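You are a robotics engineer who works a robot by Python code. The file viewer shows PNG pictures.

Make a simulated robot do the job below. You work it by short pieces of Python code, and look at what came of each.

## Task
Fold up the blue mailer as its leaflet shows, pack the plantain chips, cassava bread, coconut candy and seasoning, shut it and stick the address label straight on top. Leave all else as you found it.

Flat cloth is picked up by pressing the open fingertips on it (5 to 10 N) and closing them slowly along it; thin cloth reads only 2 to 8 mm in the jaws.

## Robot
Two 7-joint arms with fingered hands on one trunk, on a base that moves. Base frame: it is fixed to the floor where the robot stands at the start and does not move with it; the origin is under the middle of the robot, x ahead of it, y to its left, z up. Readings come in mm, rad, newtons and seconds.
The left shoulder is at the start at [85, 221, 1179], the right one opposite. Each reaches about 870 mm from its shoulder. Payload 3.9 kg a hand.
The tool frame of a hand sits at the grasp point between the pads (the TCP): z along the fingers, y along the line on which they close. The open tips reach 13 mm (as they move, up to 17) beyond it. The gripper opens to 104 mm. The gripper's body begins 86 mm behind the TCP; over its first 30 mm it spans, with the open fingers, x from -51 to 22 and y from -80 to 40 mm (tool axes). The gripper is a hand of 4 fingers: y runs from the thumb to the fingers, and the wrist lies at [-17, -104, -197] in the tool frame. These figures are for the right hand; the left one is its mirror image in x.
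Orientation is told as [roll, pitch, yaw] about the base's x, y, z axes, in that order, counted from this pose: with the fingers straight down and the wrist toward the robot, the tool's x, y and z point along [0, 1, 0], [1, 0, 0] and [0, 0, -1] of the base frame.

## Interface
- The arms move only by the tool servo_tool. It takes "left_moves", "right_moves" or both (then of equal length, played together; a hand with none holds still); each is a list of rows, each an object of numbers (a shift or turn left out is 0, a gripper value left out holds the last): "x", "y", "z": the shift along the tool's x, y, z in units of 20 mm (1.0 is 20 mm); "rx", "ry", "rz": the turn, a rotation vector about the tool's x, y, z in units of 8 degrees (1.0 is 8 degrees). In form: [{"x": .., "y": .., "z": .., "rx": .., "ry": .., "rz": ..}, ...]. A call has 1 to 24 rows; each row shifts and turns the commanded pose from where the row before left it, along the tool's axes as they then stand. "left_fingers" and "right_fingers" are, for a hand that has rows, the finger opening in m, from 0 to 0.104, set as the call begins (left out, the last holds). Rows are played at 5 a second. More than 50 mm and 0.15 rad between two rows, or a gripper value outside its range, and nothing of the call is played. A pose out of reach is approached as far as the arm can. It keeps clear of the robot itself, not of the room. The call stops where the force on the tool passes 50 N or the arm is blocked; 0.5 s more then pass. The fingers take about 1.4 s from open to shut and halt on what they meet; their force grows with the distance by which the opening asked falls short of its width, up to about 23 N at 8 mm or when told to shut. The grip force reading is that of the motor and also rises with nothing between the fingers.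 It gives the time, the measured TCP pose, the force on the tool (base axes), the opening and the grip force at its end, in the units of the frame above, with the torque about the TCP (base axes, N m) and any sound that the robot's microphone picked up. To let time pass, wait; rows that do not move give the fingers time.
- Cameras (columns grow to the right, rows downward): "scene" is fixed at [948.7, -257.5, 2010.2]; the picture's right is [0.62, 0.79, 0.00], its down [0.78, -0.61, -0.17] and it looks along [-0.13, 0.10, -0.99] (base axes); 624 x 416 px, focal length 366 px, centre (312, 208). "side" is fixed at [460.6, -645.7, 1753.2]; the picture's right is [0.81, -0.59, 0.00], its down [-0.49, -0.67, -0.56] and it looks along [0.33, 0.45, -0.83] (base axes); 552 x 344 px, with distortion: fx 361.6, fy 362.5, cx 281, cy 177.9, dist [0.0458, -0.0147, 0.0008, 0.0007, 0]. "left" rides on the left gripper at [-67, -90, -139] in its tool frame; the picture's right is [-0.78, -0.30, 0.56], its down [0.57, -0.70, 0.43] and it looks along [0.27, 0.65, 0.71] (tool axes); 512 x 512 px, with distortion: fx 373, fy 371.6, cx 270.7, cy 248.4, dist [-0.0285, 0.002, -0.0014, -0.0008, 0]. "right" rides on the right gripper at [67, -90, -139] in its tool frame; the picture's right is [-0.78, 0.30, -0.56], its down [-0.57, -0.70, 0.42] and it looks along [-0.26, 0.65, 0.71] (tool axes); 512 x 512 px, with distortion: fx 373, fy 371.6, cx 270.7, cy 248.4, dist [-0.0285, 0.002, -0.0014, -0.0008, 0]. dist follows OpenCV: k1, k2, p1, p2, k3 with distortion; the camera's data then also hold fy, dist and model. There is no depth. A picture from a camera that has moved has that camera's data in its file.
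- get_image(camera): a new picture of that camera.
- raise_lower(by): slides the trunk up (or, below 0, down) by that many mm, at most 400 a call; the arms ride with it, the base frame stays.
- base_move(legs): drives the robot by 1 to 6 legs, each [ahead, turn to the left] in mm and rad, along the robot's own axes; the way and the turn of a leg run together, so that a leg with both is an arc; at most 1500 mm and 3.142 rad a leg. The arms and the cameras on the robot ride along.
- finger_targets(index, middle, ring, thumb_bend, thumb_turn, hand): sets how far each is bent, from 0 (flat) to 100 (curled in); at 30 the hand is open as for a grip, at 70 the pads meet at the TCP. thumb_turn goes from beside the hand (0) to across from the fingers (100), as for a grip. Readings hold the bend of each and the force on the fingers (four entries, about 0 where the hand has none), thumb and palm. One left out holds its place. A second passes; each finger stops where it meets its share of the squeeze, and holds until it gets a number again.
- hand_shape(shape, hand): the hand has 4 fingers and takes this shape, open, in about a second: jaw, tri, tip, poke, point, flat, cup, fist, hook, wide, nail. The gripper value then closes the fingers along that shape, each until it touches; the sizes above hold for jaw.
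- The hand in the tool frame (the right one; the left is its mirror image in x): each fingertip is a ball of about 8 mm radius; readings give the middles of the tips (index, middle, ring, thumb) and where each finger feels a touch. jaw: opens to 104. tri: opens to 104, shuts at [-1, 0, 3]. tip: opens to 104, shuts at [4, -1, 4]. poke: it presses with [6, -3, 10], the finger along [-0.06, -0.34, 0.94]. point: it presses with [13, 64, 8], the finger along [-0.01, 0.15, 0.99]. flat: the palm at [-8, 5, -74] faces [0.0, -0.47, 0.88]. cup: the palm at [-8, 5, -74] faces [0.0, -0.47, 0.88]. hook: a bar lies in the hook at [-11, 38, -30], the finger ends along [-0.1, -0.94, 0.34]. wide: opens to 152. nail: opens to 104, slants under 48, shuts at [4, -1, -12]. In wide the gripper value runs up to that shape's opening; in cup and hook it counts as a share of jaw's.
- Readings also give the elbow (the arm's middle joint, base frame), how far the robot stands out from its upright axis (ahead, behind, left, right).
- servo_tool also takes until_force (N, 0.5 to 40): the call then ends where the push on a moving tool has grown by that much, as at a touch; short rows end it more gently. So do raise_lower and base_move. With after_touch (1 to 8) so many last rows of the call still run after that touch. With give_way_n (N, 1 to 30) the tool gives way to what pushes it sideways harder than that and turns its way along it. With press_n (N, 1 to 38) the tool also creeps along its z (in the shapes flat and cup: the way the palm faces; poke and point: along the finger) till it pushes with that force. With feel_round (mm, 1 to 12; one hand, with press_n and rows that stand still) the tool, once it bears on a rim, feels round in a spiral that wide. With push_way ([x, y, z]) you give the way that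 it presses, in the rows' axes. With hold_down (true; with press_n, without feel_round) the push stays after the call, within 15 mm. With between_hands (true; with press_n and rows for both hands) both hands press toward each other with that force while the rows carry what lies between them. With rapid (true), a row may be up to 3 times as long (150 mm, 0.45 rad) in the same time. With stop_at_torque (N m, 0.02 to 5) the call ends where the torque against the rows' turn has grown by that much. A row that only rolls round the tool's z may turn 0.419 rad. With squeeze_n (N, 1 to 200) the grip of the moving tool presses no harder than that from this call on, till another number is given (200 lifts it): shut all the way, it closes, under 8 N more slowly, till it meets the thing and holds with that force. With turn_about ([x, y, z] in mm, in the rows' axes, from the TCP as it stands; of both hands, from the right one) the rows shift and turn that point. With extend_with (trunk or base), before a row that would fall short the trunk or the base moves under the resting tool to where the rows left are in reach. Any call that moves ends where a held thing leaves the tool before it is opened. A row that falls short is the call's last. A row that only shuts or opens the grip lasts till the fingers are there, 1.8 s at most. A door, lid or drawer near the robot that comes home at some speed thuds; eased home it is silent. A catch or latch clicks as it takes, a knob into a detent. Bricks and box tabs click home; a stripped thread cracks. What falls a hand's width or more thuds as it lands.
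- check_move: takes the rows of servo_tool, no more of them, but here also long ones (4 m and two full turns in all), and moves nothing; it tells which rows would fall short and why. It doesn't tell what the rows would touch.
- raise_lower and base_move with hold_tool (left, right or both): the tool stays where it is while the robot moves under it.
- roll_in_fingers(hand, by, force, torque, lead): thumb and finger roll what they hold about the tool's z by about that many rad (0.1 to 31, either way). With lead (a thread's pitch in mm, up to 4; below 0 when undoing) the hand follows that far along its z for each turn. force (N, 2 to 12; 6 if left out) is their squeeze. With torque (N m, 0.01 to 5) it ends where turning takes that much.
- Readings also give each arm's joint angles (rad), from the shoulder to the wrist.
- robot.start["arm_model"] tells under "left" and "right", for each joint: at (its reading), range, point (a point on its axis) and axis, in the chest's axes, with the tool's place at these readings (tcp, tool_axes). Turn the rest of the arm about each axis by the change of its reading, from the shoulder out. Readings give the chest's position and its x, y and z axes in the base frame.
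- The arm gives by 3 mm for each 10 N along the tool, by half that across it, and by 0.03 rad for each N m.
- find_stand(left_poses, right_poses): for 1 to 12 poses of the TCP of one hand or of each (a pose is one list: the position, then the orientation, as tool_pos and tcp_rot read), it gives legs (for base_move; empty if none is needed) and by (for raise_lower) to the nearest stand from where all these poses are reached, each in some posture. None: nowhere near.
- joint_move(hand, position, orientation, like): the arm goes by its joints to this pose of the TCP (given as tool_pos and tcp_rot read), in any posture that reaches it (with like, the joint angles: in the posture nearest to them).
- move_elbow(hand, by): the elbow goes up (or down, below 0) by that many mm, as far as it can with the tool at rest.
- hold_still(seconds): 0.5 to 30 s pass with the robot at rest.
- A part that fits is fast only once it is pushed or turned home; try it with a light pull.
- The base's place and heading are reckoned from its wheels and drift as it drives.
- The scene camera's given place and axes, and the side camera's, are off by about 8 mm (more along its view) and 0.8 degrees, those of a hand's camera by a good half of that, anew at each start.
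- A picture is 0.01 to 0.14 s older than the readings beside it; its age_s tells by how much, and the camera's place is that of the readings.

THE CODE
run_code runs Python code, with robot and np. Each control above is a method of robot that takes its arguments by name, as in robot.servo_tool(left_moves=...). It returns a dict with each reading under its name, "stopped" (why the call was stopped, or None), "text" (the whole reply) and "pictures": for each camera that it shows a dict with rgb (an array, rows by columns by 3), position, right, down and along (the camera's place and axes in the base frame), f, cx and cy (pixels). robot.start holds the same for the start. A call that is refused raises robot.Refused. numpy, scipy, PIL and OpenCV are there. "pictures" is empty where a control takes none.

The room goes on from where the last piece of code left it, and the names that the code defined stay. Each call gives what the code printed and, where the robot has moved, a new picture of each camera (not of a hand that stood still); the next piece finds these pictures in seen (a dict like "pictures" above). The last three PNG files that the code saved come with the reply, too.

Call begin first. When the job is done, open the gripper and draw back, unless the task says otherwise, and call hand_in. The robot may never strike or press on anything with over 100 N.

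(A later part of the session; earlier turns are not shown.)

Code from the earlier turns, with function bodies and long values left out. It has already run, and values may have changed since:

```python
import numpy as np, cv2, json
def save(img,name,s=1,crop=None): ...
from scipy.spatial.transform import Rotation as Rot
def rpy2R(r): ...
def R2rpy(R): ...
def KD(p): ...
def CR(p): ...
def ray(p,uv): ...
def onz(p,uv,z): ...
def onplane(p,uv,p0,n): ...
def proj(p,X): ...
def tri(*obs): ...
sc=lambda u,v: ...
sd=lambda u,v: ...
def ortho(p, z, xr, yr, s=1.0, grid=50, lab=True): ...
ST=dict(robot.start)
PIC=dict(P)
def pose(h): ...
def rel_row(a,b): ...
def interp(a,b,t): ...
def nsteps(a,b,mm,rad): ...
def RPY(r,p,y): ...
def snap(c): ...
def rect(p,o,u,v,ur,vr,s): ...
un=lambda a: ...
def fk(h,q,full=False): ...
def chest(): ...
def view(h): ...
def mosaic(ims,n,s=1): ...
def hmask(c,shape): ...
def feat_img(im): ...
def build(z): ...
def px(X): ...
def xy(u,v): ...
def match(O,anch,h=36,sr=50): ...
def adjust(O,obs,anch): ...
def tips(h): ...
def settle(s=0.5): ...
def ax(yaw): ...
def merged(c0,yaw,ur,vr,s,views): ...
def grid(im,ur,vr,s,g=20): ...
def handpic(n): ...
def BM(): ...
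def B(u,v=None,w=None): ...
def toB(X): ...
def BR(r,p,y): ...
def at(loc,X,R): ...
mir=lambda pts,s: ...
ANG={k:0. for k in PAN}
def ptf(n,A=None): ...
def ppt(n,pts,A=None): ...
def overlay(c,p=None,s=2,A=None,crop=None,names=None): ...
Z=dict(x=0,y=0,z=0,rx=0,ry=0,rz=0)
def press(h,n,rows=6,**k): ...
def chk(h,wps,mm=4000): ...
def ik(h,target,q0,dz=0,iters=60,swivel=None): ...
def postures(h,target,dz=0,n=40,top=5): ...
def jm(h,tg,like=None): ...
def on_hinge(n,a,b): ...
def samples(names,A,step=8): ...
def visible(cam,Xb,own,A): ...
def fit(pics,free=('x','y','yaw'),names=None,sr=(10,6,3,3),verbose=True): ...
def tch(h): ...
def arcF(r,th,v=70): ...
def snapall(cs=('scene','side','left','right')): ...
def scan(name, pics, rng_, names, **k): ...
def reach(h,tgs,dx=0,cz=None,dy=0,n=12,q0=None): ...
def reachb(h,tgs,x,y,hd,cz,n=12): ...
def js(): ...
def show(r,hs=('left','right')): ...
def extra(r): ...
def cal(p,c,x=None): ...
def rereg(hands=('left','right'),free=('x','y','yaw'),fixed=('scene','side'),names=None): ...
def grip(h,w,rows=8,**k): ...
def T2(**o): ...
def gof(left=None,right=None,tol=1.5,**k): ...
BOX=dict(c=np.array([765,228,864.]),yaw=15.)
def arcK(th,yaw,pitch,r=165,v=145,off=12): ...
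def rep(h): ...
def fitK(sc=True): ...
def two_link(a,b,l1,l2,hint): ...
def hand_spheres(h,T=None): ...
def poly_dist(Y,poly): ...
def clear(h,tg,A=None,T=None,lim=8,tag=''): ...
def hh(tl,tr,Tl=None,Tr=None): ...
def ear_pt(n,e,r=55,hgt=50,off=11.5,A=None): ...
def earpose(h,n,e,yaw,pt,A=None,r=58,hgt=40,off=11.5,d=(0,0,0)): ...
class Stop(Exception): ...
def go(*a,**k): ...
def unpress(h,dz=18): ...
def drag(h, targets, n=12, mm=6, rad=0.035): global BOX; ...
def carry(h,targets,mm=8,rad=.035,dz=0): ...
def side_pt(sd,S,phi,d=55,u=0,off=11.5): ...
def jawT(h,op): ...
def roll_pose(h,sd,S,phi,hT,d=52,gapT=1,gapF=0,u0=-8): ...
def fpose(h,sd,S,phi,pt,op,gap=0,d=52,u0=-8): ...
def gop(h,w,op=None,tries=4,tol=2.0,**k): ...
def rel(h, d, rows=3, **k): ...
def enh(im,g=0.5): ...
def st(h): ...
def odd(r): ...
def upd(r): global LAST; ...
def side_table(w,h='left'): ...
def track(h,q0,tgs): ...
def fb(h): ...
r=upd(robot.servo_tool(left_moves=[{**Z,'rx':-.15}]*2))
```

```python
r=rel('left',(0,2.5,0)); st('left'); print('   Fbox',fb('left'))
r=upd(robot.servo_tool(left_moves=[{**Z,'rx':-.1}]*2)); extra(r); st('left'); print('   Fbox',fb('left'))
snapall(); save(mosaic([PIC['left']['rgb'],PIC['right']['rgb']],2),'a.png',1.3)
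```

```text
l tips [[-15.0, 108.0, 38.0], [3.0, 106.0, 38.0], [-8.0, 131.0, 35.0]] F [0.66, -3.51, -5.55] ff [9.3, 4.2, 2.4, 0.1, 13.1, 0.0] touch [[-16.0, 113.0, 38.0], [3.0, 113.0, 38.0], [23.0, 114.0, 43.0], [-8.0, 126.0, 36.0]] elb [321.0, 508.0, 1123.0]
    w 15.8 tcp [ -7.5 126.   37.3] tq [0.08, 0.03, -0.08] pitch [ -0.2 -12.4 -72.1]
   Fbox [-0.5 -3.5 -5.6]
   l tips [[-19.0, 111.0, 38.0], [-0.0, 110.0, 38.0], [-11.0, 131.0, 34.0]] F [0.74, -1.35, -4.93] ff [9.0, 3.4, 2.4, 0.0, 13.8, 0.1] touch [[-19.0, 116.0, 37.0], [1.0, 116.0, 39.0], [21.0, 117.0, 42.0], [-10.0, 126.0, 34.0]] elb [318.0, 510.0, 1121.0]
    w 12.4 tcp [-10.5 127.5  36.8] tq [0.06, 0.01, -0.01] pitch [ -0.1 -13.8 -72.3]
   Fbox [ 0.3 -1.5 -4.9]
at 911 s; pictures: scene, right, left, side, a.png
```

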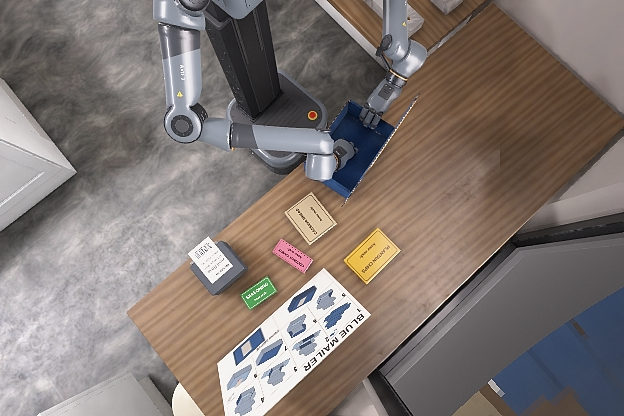

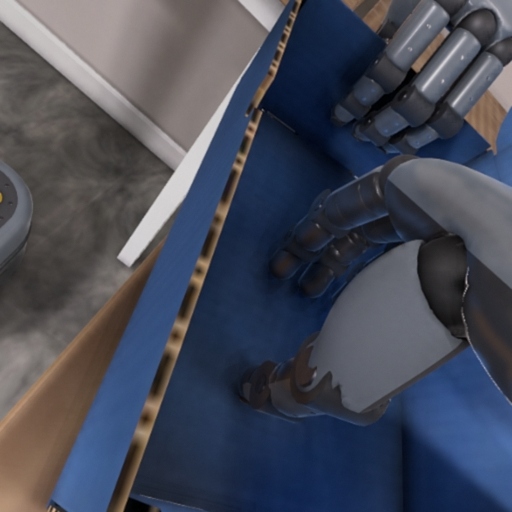

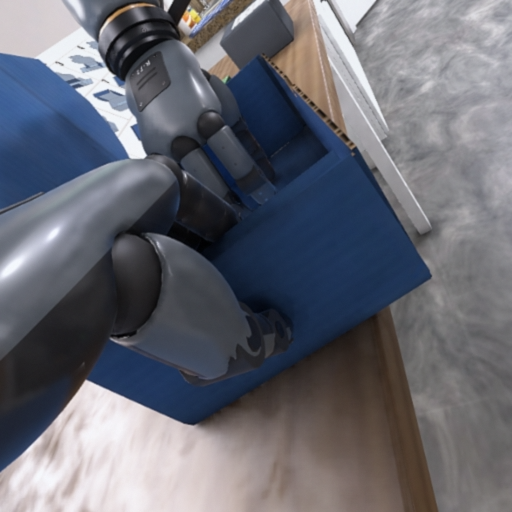

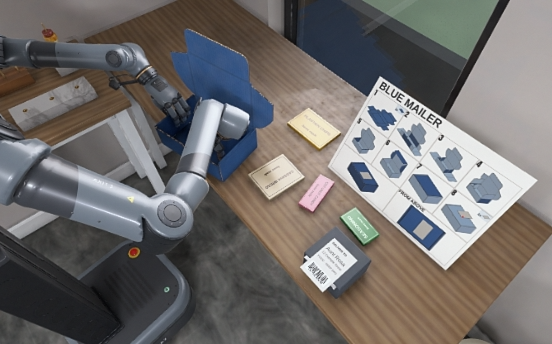

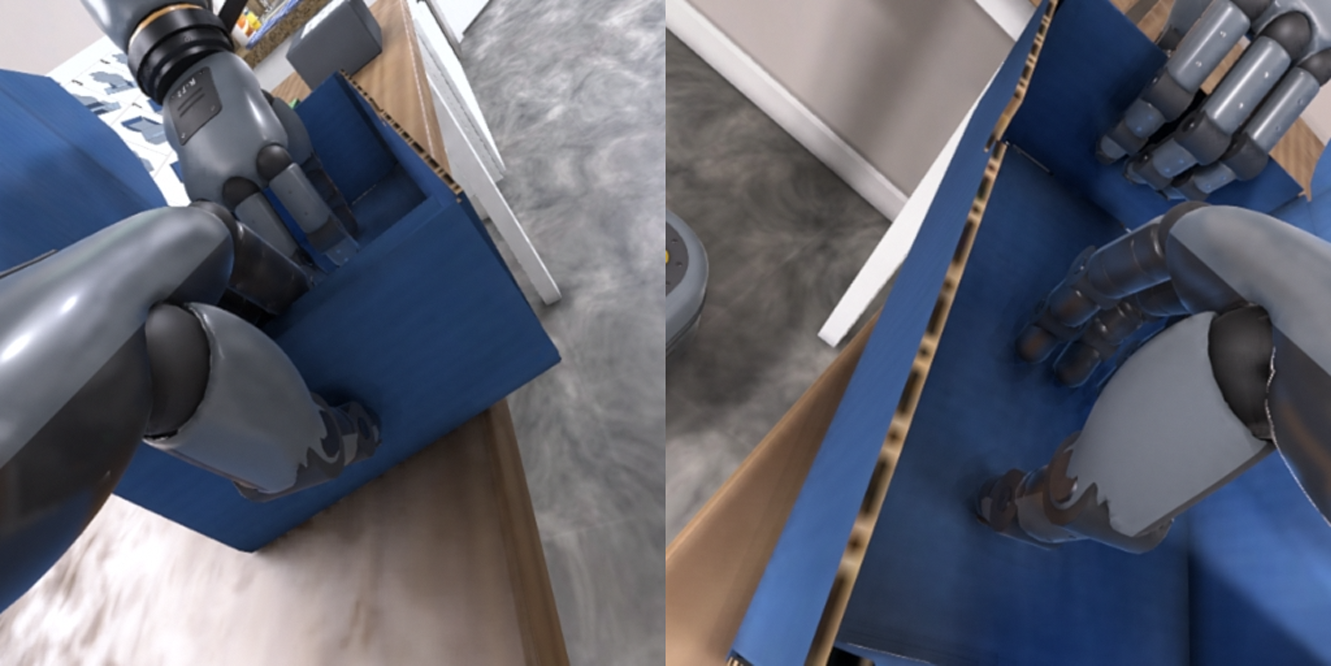

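```python
for i in range(3):
    r=upd(robot.servo_tool(left_moves=[{**Z,'rx':.26,'y':.03}]*2)); extra(r); st('left'); print('   Fbox',fb('left'))
    if np.abs(fb('left')).max()>14: break
snapall(); save(mosaic([PIC['left']['rgb'],PIC['right']['rgb']],2),'a.png',1.3)
```

```text
l tips [[-18.0, 112.0, 37.0], [0.0, 110.0, 37.0], [-11.0, 131.0, 34.0]] F [0.5, 0.9, -3.51] ff [9.2, 3.8, 1.7, 0.0, 15.4, 0.0] touch [[-18.0, 116.0, 36.0], [1.0, 117.0, 37.0], [20.0, 117.0, 42.0], [-11.0, 125.0, 34.0]] elb [326.0, 508.0, 1125.0]
    w 11.2 tcp [-10.4 127.   37.3] tq [0.1, 0.03, -0.06] pitch [  0.2 -10.  -72. ]
   Fbox [ 0.8  0.7 -3.5]
   l tips [[-17.0, 110.0, 37.0], [1.0, 108.0, 37.0], [-10.0, 130.0, 35.0]] F [-1.12, 1.94, -3.46] ff [9.1, 3.8, 1.5, 0.0, 16.2, 0.0] touch [[-18.0, 115.0, 37.0], [1.0, 116.0, 37.0], [22.0, 115.0, 40.0], [-10.0, 123.0, 36.0]] elb [337.0, 506.0, 1124.0]
    w 10.5 tcp [ -9.6 125.   38. ] tq [0.04, 0.03, 0.02] pitch [  0.   -5.6 -72. ]
   Fbox [-0.5  2.2 -3.5]
   l tips [[-16.0, 109.0, 35.0], [2.0, 110.0, 35.0], [-9.0, 130.0, 34.0]] F [-1.79, 2.7, -1.8] ff [9.3, 3.8, 1.6, 0.0, 17.5, 0.0] touch [[-17.0, 114.0, 35.0], [3.0, 115.0, 35.0], [23.0, 114.0, 39.0], [-8.0, 124.0, 35.0]] elb [343.0, 502.0, 1129.0]
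    w 9.5 tcp [ -8.4 124.3  37.1] tq [0.01, -0.05, -0.02] pitch [  0.2  -1.6 -72.1]
   Fbox [-0.9  3.1 -1.8]
at 915 s; pictures: scene, left, side, a.png
```

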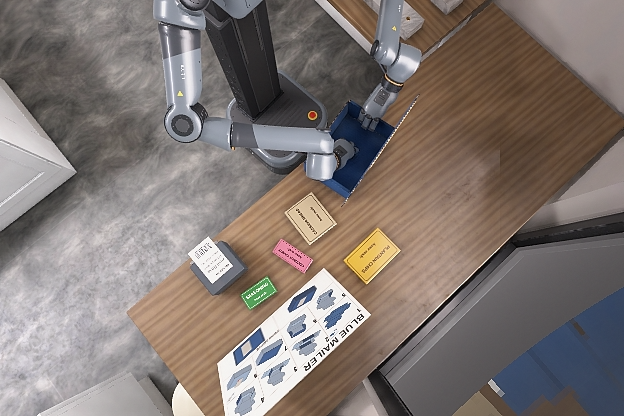

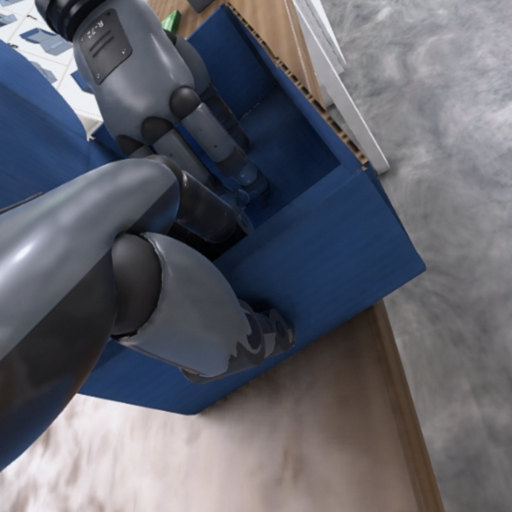

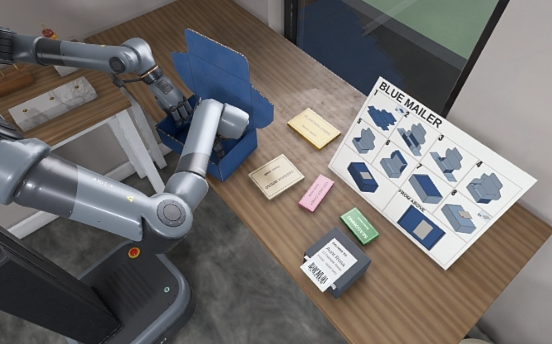

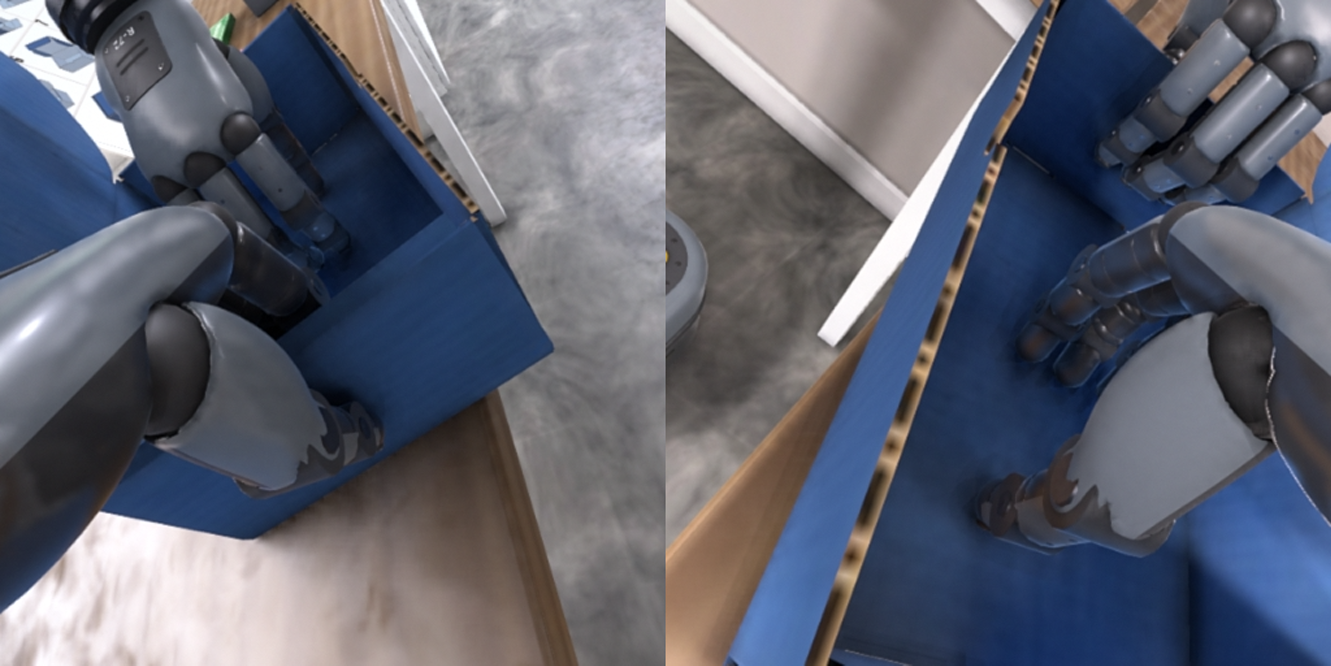

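```python
r=rel('left',(0,2,-3)); st('left'); print('   Fbox',fb('left'))
r=grip('left',45); st('left')
snapall(); save(mosaic([PIC['left']['rgb'],PIC['right']['rgb']],2),'a.png',1.3)
```

```text
l tips [[-16.0, 110.0, 34.0], [2.0, 111.0, 34.0], [-9.0, 129.0, 34.0]] F [-0.64, 1.3, 4.59] ff [9.4, 4.8, 1.8, 0.0, 17.0, 0.0] touch [[-16.0, 115.0, 34.0], [3.0, 115.0, 34.0], [22.0, 115.0, 39.0], [-8.0, 125.0, 34.0]] elb [346.0, 500.0, 1129.0]
    w 9.5 tcp [ -8.4 124.8  36.5] tq [-0.03, -0.05, -0.02] pitch [  0.2  -1.7 -72.2]
   Fbox [-0.2  1.4  4.6]
  SOUND>> heard: click, click
L box [ -8.3 126.5  36.7] rpy [  0.4  -1.8 -90.1] F [0.6, -1.1, 0.0] w 45.9 ff [0.0, 0.0, 0.0, 0.0, 0.0, 0.0] elb [346, 500, 1129] q [0.5, 0.6, -0.9, 1.8, 1.1, -1.0, -0.5]
  + heard : click, click
   l tips [[-18.0, 95.0, 33.0], [3.0, 97.0, 34.0], [-9.0, 157.0, 33.0]] F [-0.44, 0.29, 0.02] ff [0.0, 0.0, 0.0, 0.0, 0.0, 0.0] touch [] elb [346.0, 500.0, 1129.0]
    w 45.9 tcp [ -8.5 126.4  36.7] tq [0.0, 0.01, 0.0] pitch [  0.4  -1.8 -72.2]
at 921 s; pictures: scene, left, side, a.png
```

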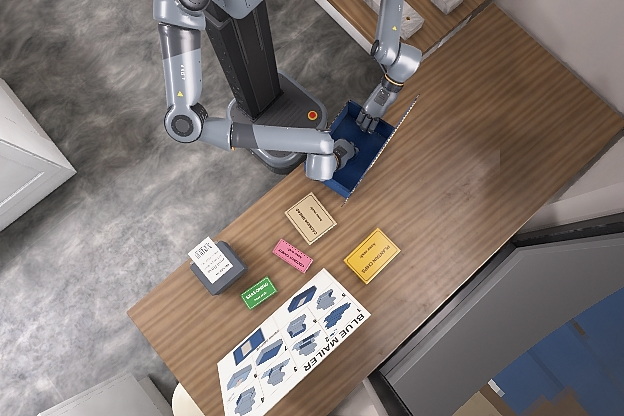

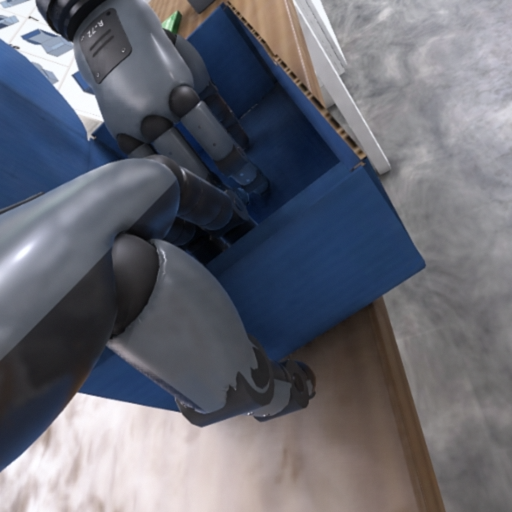

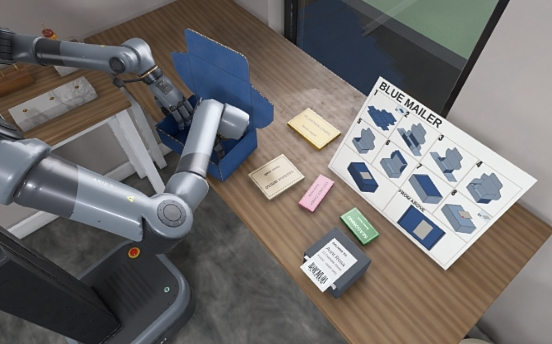

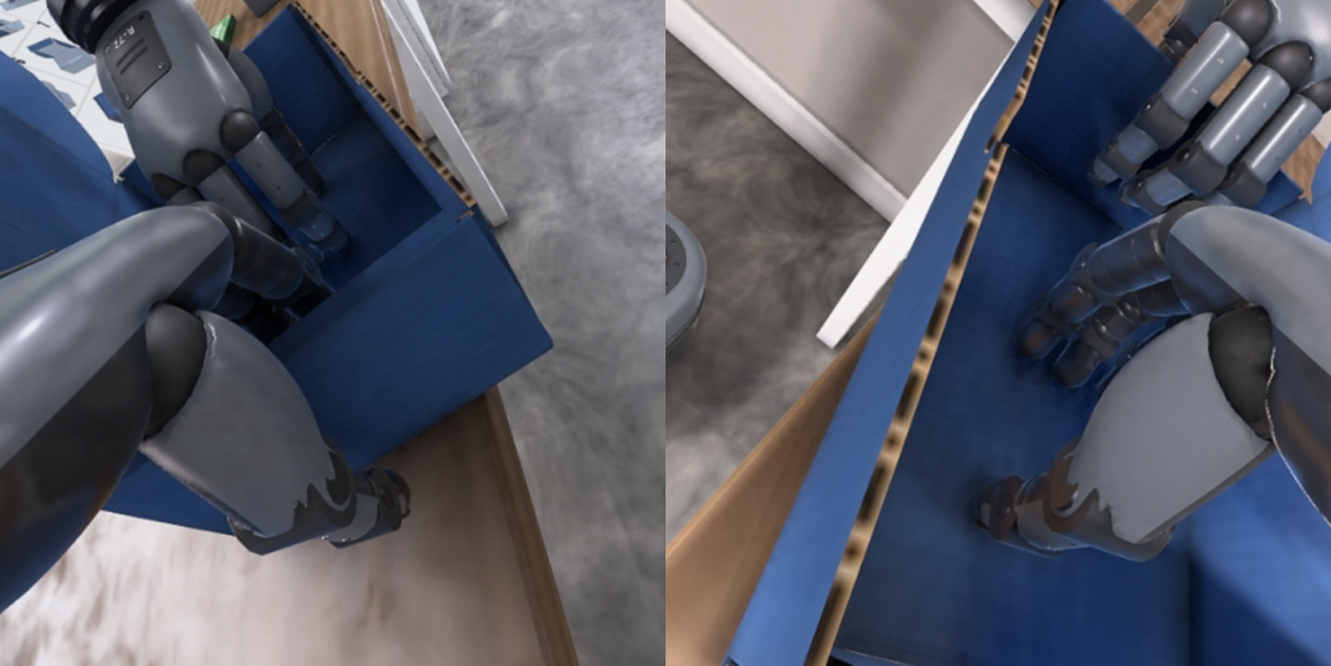

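```python
ANG.update(Sl=90,Pl=90,Il=90,Efl=90,Ekl=90,F=90,K=90)
unpress('right'); st('right')
p,R=pose('right')
gop('right',(B(-25,-45,150),R)); st('right')
snapall(); fit(['left','right','side','scene'],free=('x','y','yaw','L'))
save(mosaic([overlay('left',s=1.3),overlay('right',s=1.3)],2),'a.png')
```

```text
r tips [[-25.0, -5.0, 19.0], [-3.0, -8.0, 17.0], [-23.0, -73.0, 20.0]] F [0.13, -0.07, -0.01] ff [0.0, 0.0, 0.0, 0.0, 0.1, 0.0] touch [] elb [460.0, -275.0, 1164.0]
    w 50.0 tcp [-19.  -39.5  22.6] tq [-0.01, 0.02, 0.01] pitch [ 0.2  0.3 99.9]
   r tips [[-31.0, -11.0, 145.0], [-9.0, -14.0, 143.0], [-29.0, -79.0, 146.0]] F [-0.16, 0.56, -0.01] ff [0.0, 0.0, 0.0, 0.0, 0.1, 0.0] touch [] elb [462.0, -306.0, 1208.0]
    w 50.0 tcp [-25.  -44.9 148.2] tq [-0.02, -0.01, -0.02] pitch [ 0.2  0.3 99.9]
fit {'x': 701.7, 'y': 82.7, 'yaw': 17.9, 'L': -3.3} n [('left', 193), ('right', 148), ('side', 252), ('scene', 238)] med 0.53
at 926 s; pictures: scene, right, side, a.png
```

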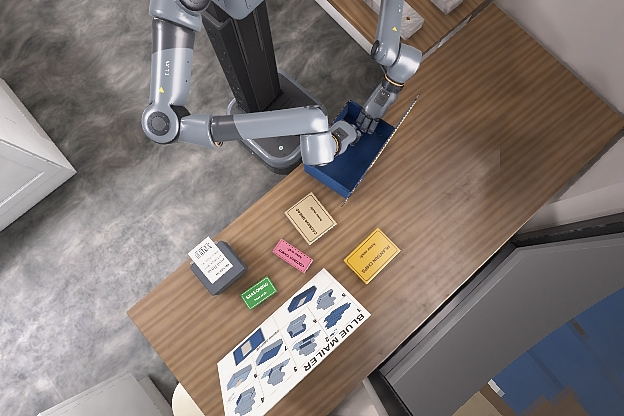

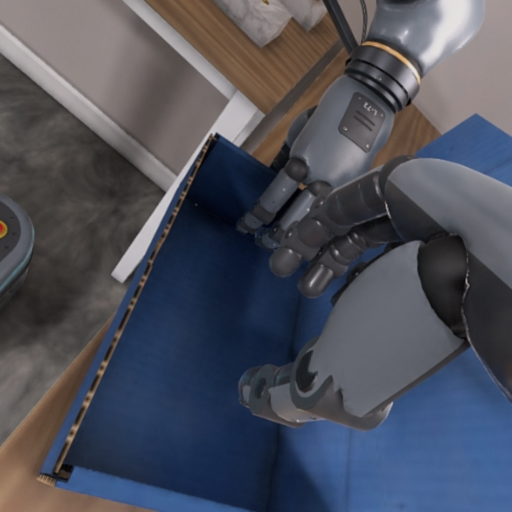

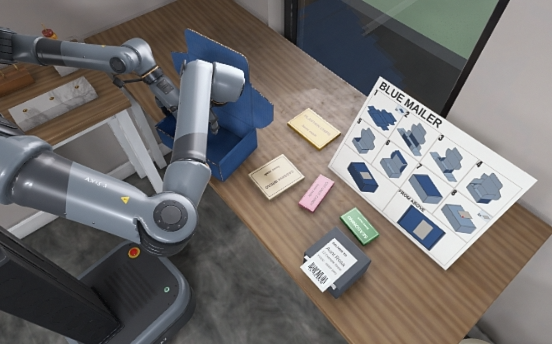

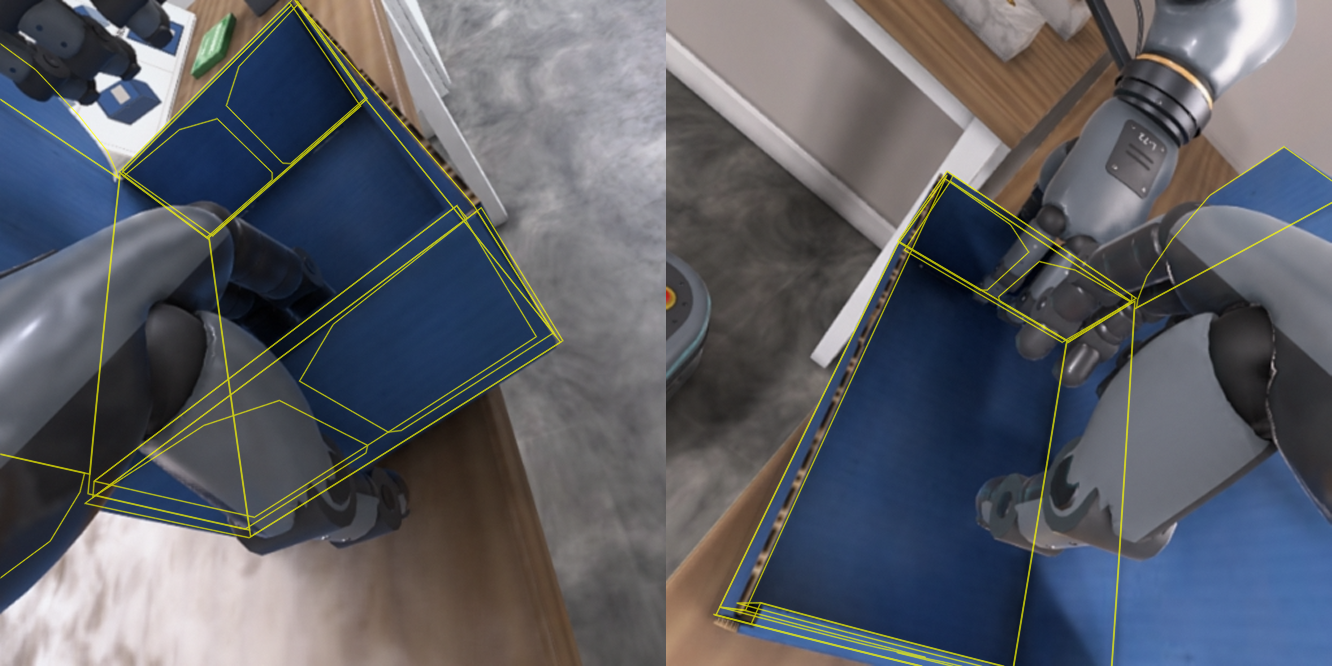

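```python
go(right=[(B(-50,-70,200),pose('right')[1]),(np.array([640,-190,1070.]),RPY(0,0,80))],mm=25)
r=rel('left',(4,-5,3)); r=grip('left',0,squeeze_n=18); st('left')
r=carry('left',[(745,160,-1.5)]); st('left')
snapall(); fit(['left','side','scene'],free=('x','y','yaw'),sr=(16,10,6,3))
save(mosaic([overlay('left',s=1.3),overlay('right',s=1.3)],2),'a.png')
```

```text
R box [-143.3 -239.9  207.2] rpy [-0.2 -0.2 62.2] F [-0.2, -0.1, 0.2] w 50.0 ff [0.1, 0.1, 0.0, 0.1, 0.1, 0.0] elb [300, -393, 1307] q [-0.5, 1.5, 0.4, 2.1, 2.0, -1.2, -1.0]
L box [ -5.7 122.   40.8] rpy [  0.4  -1.8 -90.1] F [-0.7, 0.2, 0.0] w 4.9 ff [9.0, 4.7, 1.7, 0.1, 15.6, 0.0] elb [346, 502, 1128] q [0.5, 0.6, -0.9, 1.8, 1.1, -1.0, -0.5]
   l tips [[-12.0, 114.0, 38.0], [5.0, 113.0, 37.0], [-5.0, 134.0, 39.0]] F [-0.13, 0.34, 0.06] ff [9.0, 4.8, 1.8, 0.0, 15.4, 0.0] touch [[-12.0, 119.0, 37.0], [5.0, 118.0, 38.0], [24.0, 118.0, 42.0], [-6.0, 128.0, 38.0]] elb [346.0, 502.0, 1128.0]
    w 4.9 tcp [ -5.7 122.   40.8] tq [-0.02, -0.02, -0.01] pitch [  0.4  -1.8 -72.2]
every row is in reach
left fingertips at the last pose, as now bent (base frame): [[736.0, 273.0, 901.0], [754.0, 272.0, 901.0], [773.0, 271.0, 905.0], [744.0, 293.0, 902.0]]
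L box [103.3 175.9  39.3] rpy [   0.2   -2.1 -109.7] F [-0.7, 0.1, 1.1] w 4.8 ff [9.1, 4.6, 1.4, 0.1, 15.3, 0.1] elb [424, 466, 1171] q [0.8, 0.5, -0.8, 1.2, 1.6, -1.3, -1.3]
  off left [ 3.3 -0.2 -1.5] 0.3
   l tips [[-9.0, 114.0, 36.0], [8.0, 114.0, 35.0], [-2.0, 134.0, 38.0]] F [-0.34, 0.13, 0.19] ff [9.3, 4.6, 1.4, 0.0, 15.1, 0.1] touch [[-11.0, 118.0, 35.0], [8.0, 118.0, 37.0], [28.0, 120.0, 39.0], [-2.0, 127.0, 36.0]] elb [424.0, 465.0, 1172.0]
    w 4.8 tcp [ -2.6 121.8  39.3] tq [0.0, 0.04, -0.02] pitch [  0.3  -2.  -91.8]
fit {'x': 749.3, 'y': 165.0, 'yaw': 0.2} n [('left', 228), ('side', 237), ('scene', 314)] med 0.54
at 939 s; pictures: scene, right, left, side, a.png
```

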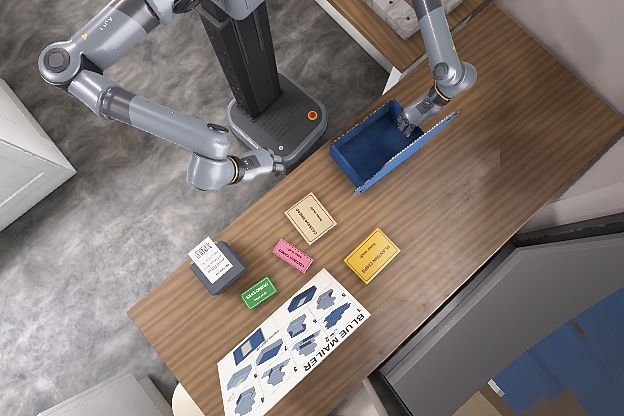

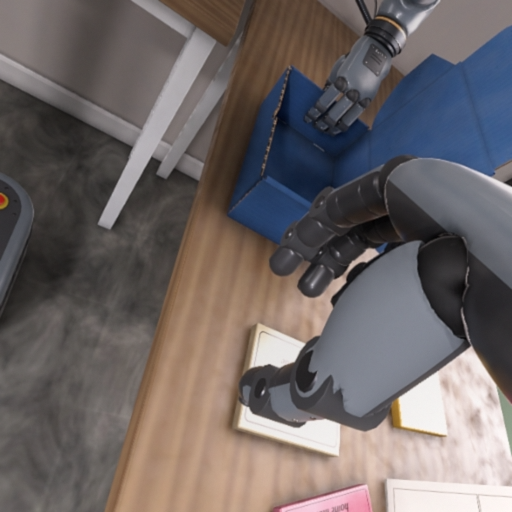

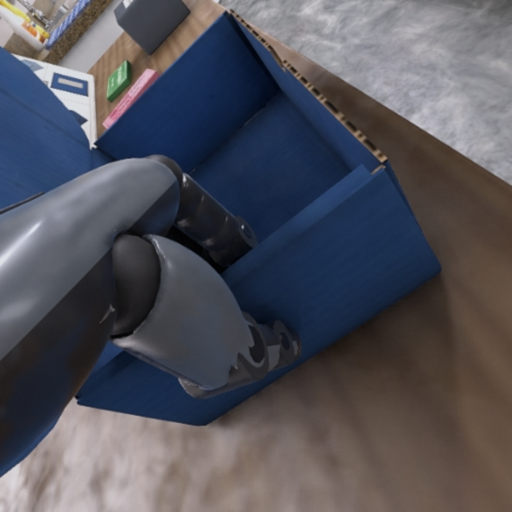

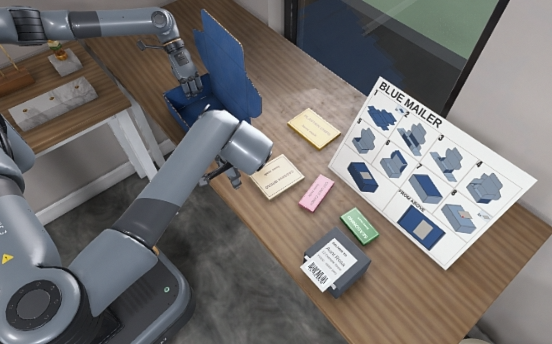

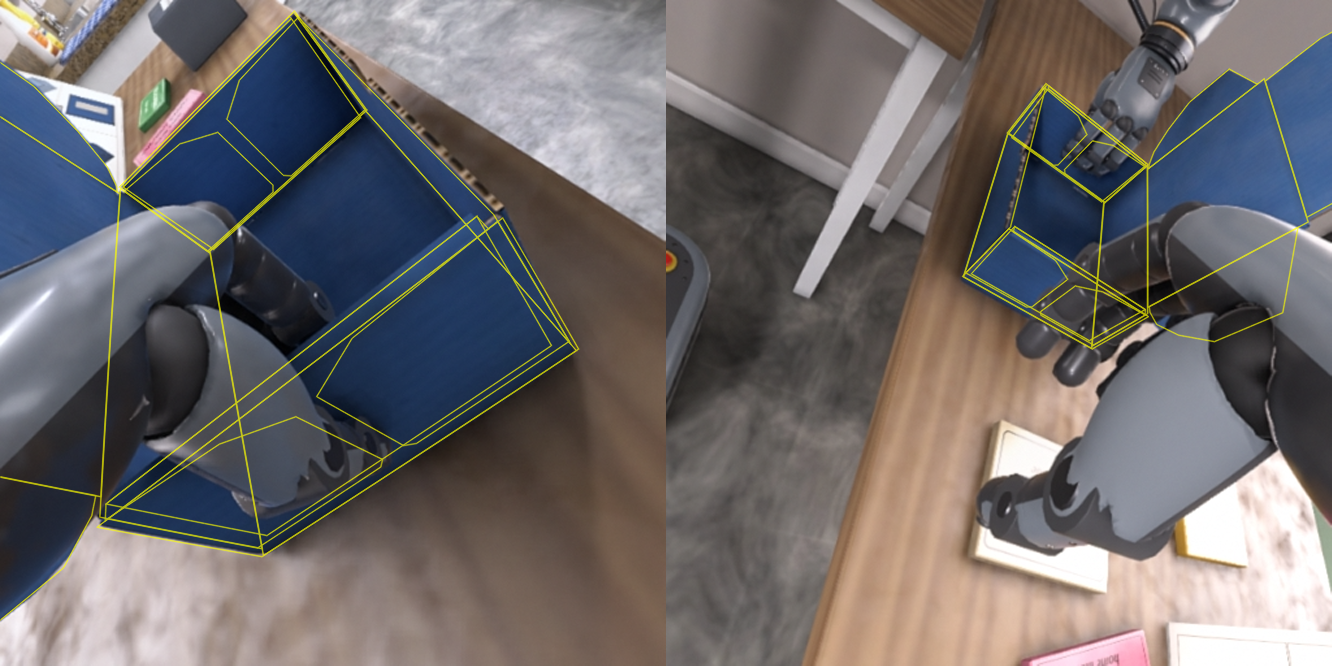

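```python
r=grip('left',50)
p,R=pose('left')
go(left=[(B(-12,128,120),R),(np.array([610,380,1100.]),RPY(0,0,-70))],mm=25)
print({k:v for k,v in ST.items() if 'base' in k or 'chest' in k or 'stand' in k})
tg=[(np.array(p,float),RPY(0,0,y)) for p,y in [((817,-160,872),90),((1020,-80,872),4),((875,-275,872),108),((900,-428,872),0),((749,165,880),90),((749,165,1030),90)]]
for cz in (1250,1330): print(cz); reachb('right',tg,310,0,0,cz)
```

```text
L box [ -3.4 117.   39.5] rpy [  0.3  -1.9 -91.8] F [-0.1, -0.4, -0.2] w 48.5 ff [0.1, 0.0, 0.0, 0.0, 0.0, 0.1] elb [424, 465, 1172] q [0.8, 0.5, -0.8, 1.2, 1.6, -1.3, -1.3]
L box [-138.9  214.5  238.8] rpy [ -0.2   0.1 -70.2] F [0.0, 0.0, 0.3] w 48.5 ff [0.0, 0.1, 0.0, 0.0, 0.0, 0.0] elb [265, 613, 1257] q [0.4, 1.3, -0.4, 2.2, 1.8, -1.2, -0.6]
  off left [-0.5 -1.1  2.8] 0.3
{'stands out': [530.0, 235.0, 562.0, 575.0], 'chest position': [176.5, 103.1, 1328.9], 'chest axes': [[0.9837, 0.18, 0.0003], [-0.18, 0.9837, -0.0001], [-0.0003, 0.0, 1.0]]}
1250
   r [ 817. -160.  872.] ('m0.69', [0.6, 1.1, -0.9, 1.8, 1.7, -1.0, -0.9], [542.0, -447.0, 1147.0])
   r [1020.  -80.  872.] ('m1.04', [1.2, 0.6, -1.5, 1.3, 0.7, -0.8, 1.2], [659.0, -316.0, 1177.0])
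   r [ 875. -275.  872.] ('m0.69', [1.2, 1.0, -1.9, 1.0, -0.4, 1.2, 1.0], [619.0, -406.0, 1228.0])
   r [ 900. -428.  872.] ('m0.87', [0.1, 0.7, -0.1, 1.6, 0.6, -1.1, 0.2], [447.0, -413.0, 1040.0])
   r [749. 165. 880.] ('m0.79', [1.0, 0.4, -1.3, 1.7, 1.1, -0.9, -0.1], [647.0, -269.0, 1119.0])
   r [ 749.  165. 1030.] ('m0.63', [1.0, 0.3, -0.9, 1.9, 1.1, -1.3, -0.1], [646.0, -250.0, 1111.0])
1330
   r [ 817. -160.  872.] ('m1.19', [0.8, 1.0, -1.4, 1.3, -1.0, 0.8, 1.5], [575.0, -423.0, 1229.0])
   r [1020.  -80.  872.] ('m0.85', [1.0, 0.4, -1.4, 1.0, 0.6, -0.7, 1.1], [640.0, -281.0, 1192.0])
   r [ 875. -275.  872.] ('m0.70', [0.9, 0.8, -1.1, 1.0, 2.0, -1.3, -1.8], [609.0, -385.0, 1227.0])
   r [ 900. -428.  872.] ('m1.06', [0.1, 0.7, -0.2, 1.5, 0.6, -0.8, 0.2], [450.0, -407.0, 1116.0])
   r [749. 165. 880.] ('m0.76', [1.2, 0.4, -1.7, 1.6, 1.2, -0.5, -0.1], [666.0, -241.0, 1230.0])
   r [ 749.  165. 1030.] ('m0.69', [0.9, 0.4, -1.1, 1.8, 1.1, -1.2, -0.2], [632.0, -261.0, 1172.0])
at 945 s; pictures: scene, left, side
```

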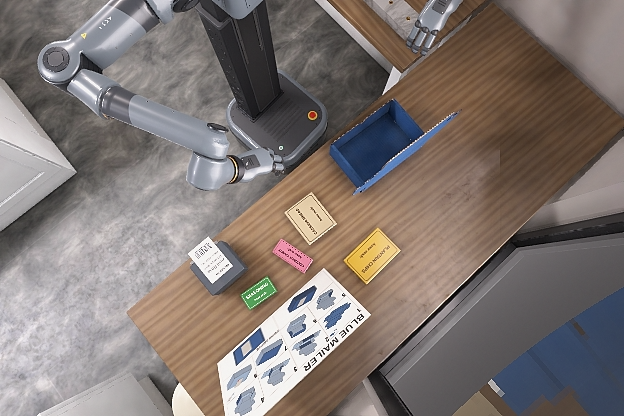

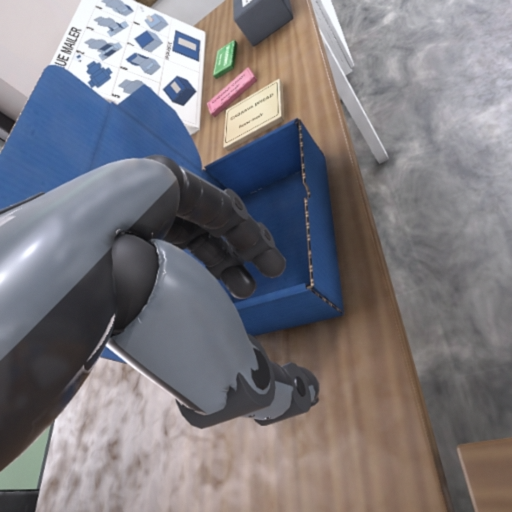

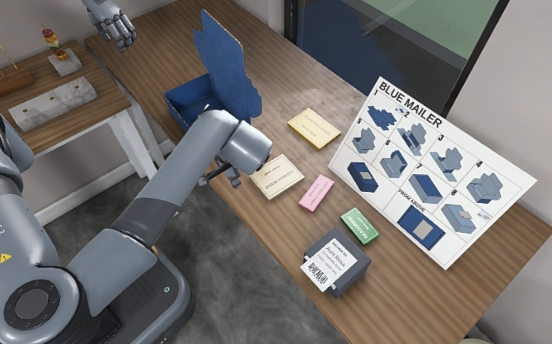

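```python
def basepose():
    c=np.array(ST['chest position']); a=np.array(ST['chest axes'][0]); return c[0],c[1],np.degrees(np.arctan2(a[1],a[0]))
def Rb(p,rpy):
    x,y,hd=basepose(); Q=Rot.from_euler('z',hd,degrees=True).as_matrix()
    return (np.array([x,y,0])+Q@np.array(p,float), Q@RPY(*rpy))
def drive(legs,**k):
    r=upd(robot.base_move(legs=[[float(a),float(np.radians(b))] for a,b in legs],**k)); 
    if r.get('stopped'): print('STOP',r['stopped'])
    extra(r); print('base',np.round(basepose(),1)); return r
drive([(-170,0)])
go(left=Rb((350,340,1110),(0,0,-65)),mm=25)
x,y,hd=basepose(); d=np.array([310-x,0-y]); a=np.degrees(np.arctan2(d[1],d[0]))
drive([(0,a-hd),(np.linalg.norm(d),0),(0,-a)])
snapall(); rereg(); print(BOX)
save(mosaic([overlay('left',s=1.3),overlay('right',s=1.3)],2),'a.png')
```

```text
base [ 9.5 73.3 10.3]
L box [-456.6  307.7  244.7] rpy [ -0.2   0.  -55.1] F [0.9, 0.0, -0.4] w 48.8 ff [0.0, 0.1, 0.0, 0.0, 0.0, 0.1] elb [-106, 558, 1270] q [-0.7, 1.2, 0.7, 2.4, 1.9, -1.3, -0.8]
base [306.5  -7.7  -1.4]
fit {'x': 749.5, 'y': 154.1, 'yaw': -0.4} n [('left', 337), ('right', 186)] med 0.51
fit {'x': 749.1, 'y': 163.4, 'yaw': 0.0} n [('scene', 338), ('side', 352)] med 0.48
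{'c': array([749.5, 154.1, 864. ]), 'yaw': -0.41938732490535807}
at 954 s; pictures: scene, right, left, side, a.png
```

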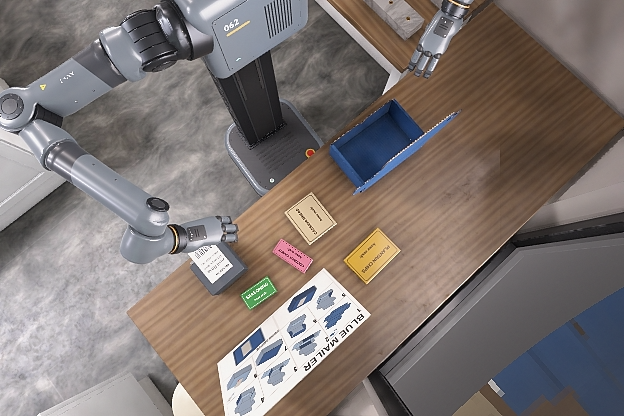

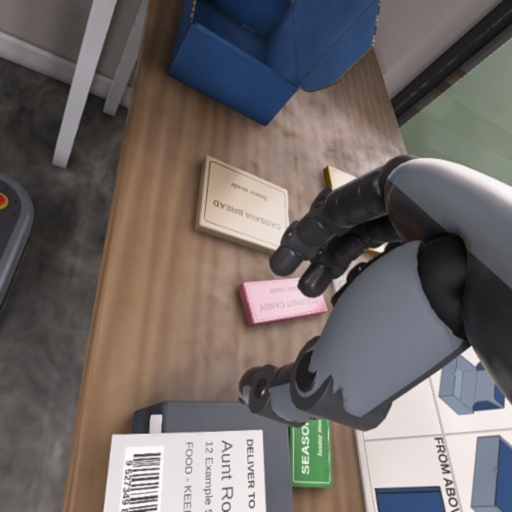

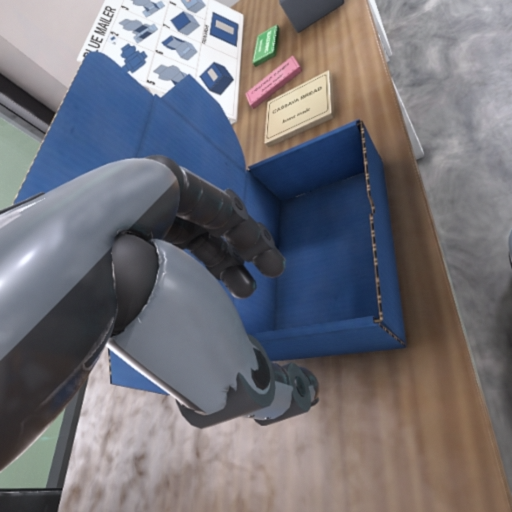

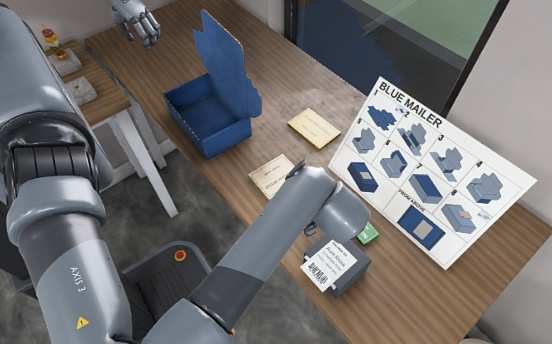

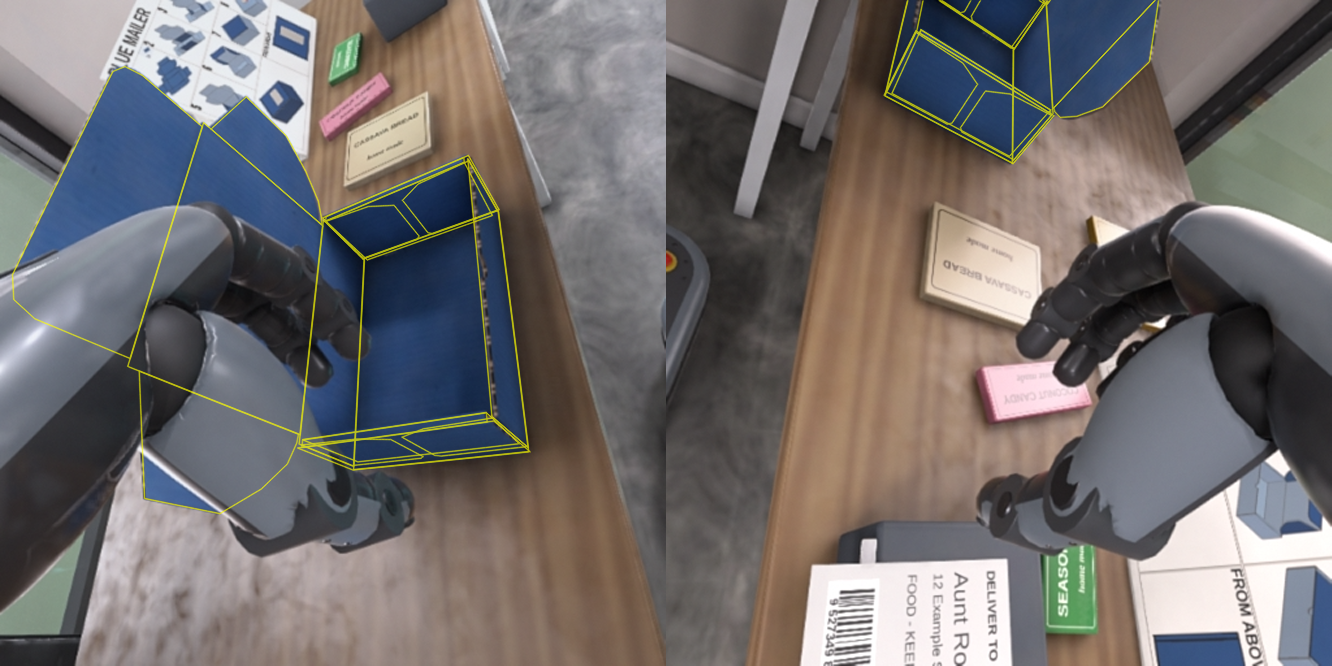

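```python
GV=[('right',PIC['right']),('left',PIC['left']),('scene',PIC['scene']),('side',PIC['side'])]
def look(h,X,rpy,loc=(75,90,170),**k):
    loc=np.array(loc,float)*[1 if h=='right' else -1,1,1]
    tg=at(loc,X,RPY(*rpy)); go(**{h:tg},mm=30,verbose=False,**k); settle(); snap(h); print(pose(h)[0],ST[h+'_elbow'],np.round(ST[h+'_joint angles'],1)); return PIC[h]
ims=[]
for X,rpy in [((880,-300,875),(0,0,70)),((820,-170,875),(0,0,75)),((1000,-100,875),(0,-10,40))]:
    p=look('right',X,rpy); GV.append(('right',p)); ims.append(p['rgb'])
snapall(('scene','side')); GV+= [('scene',PIC['scene']),('side',PIC['side'])]
save(mosaic(ims,3),'a.png',1.1)
```

```text
[ 920.2 -410.1 1044.4] [549.9, -452.4, 1242.6] [ 0.7  1.  -0.4  1.2  1.7 -1.4 -1.2]
[ 869.  -273.6 1042.4] [514.2, -465.9, 1228.0] [ 0.6  1.1 -0.5  1.7  1.7 -1.3 -0.8]
[ 958.  -233.5 1029.2] [530.3, -443.8, 1193.0] [ 0.6  0.9 -0.6  1.7  1.2 -0.9 -0.2]
at 963 s; pictures: scene, right, side, a.png
```

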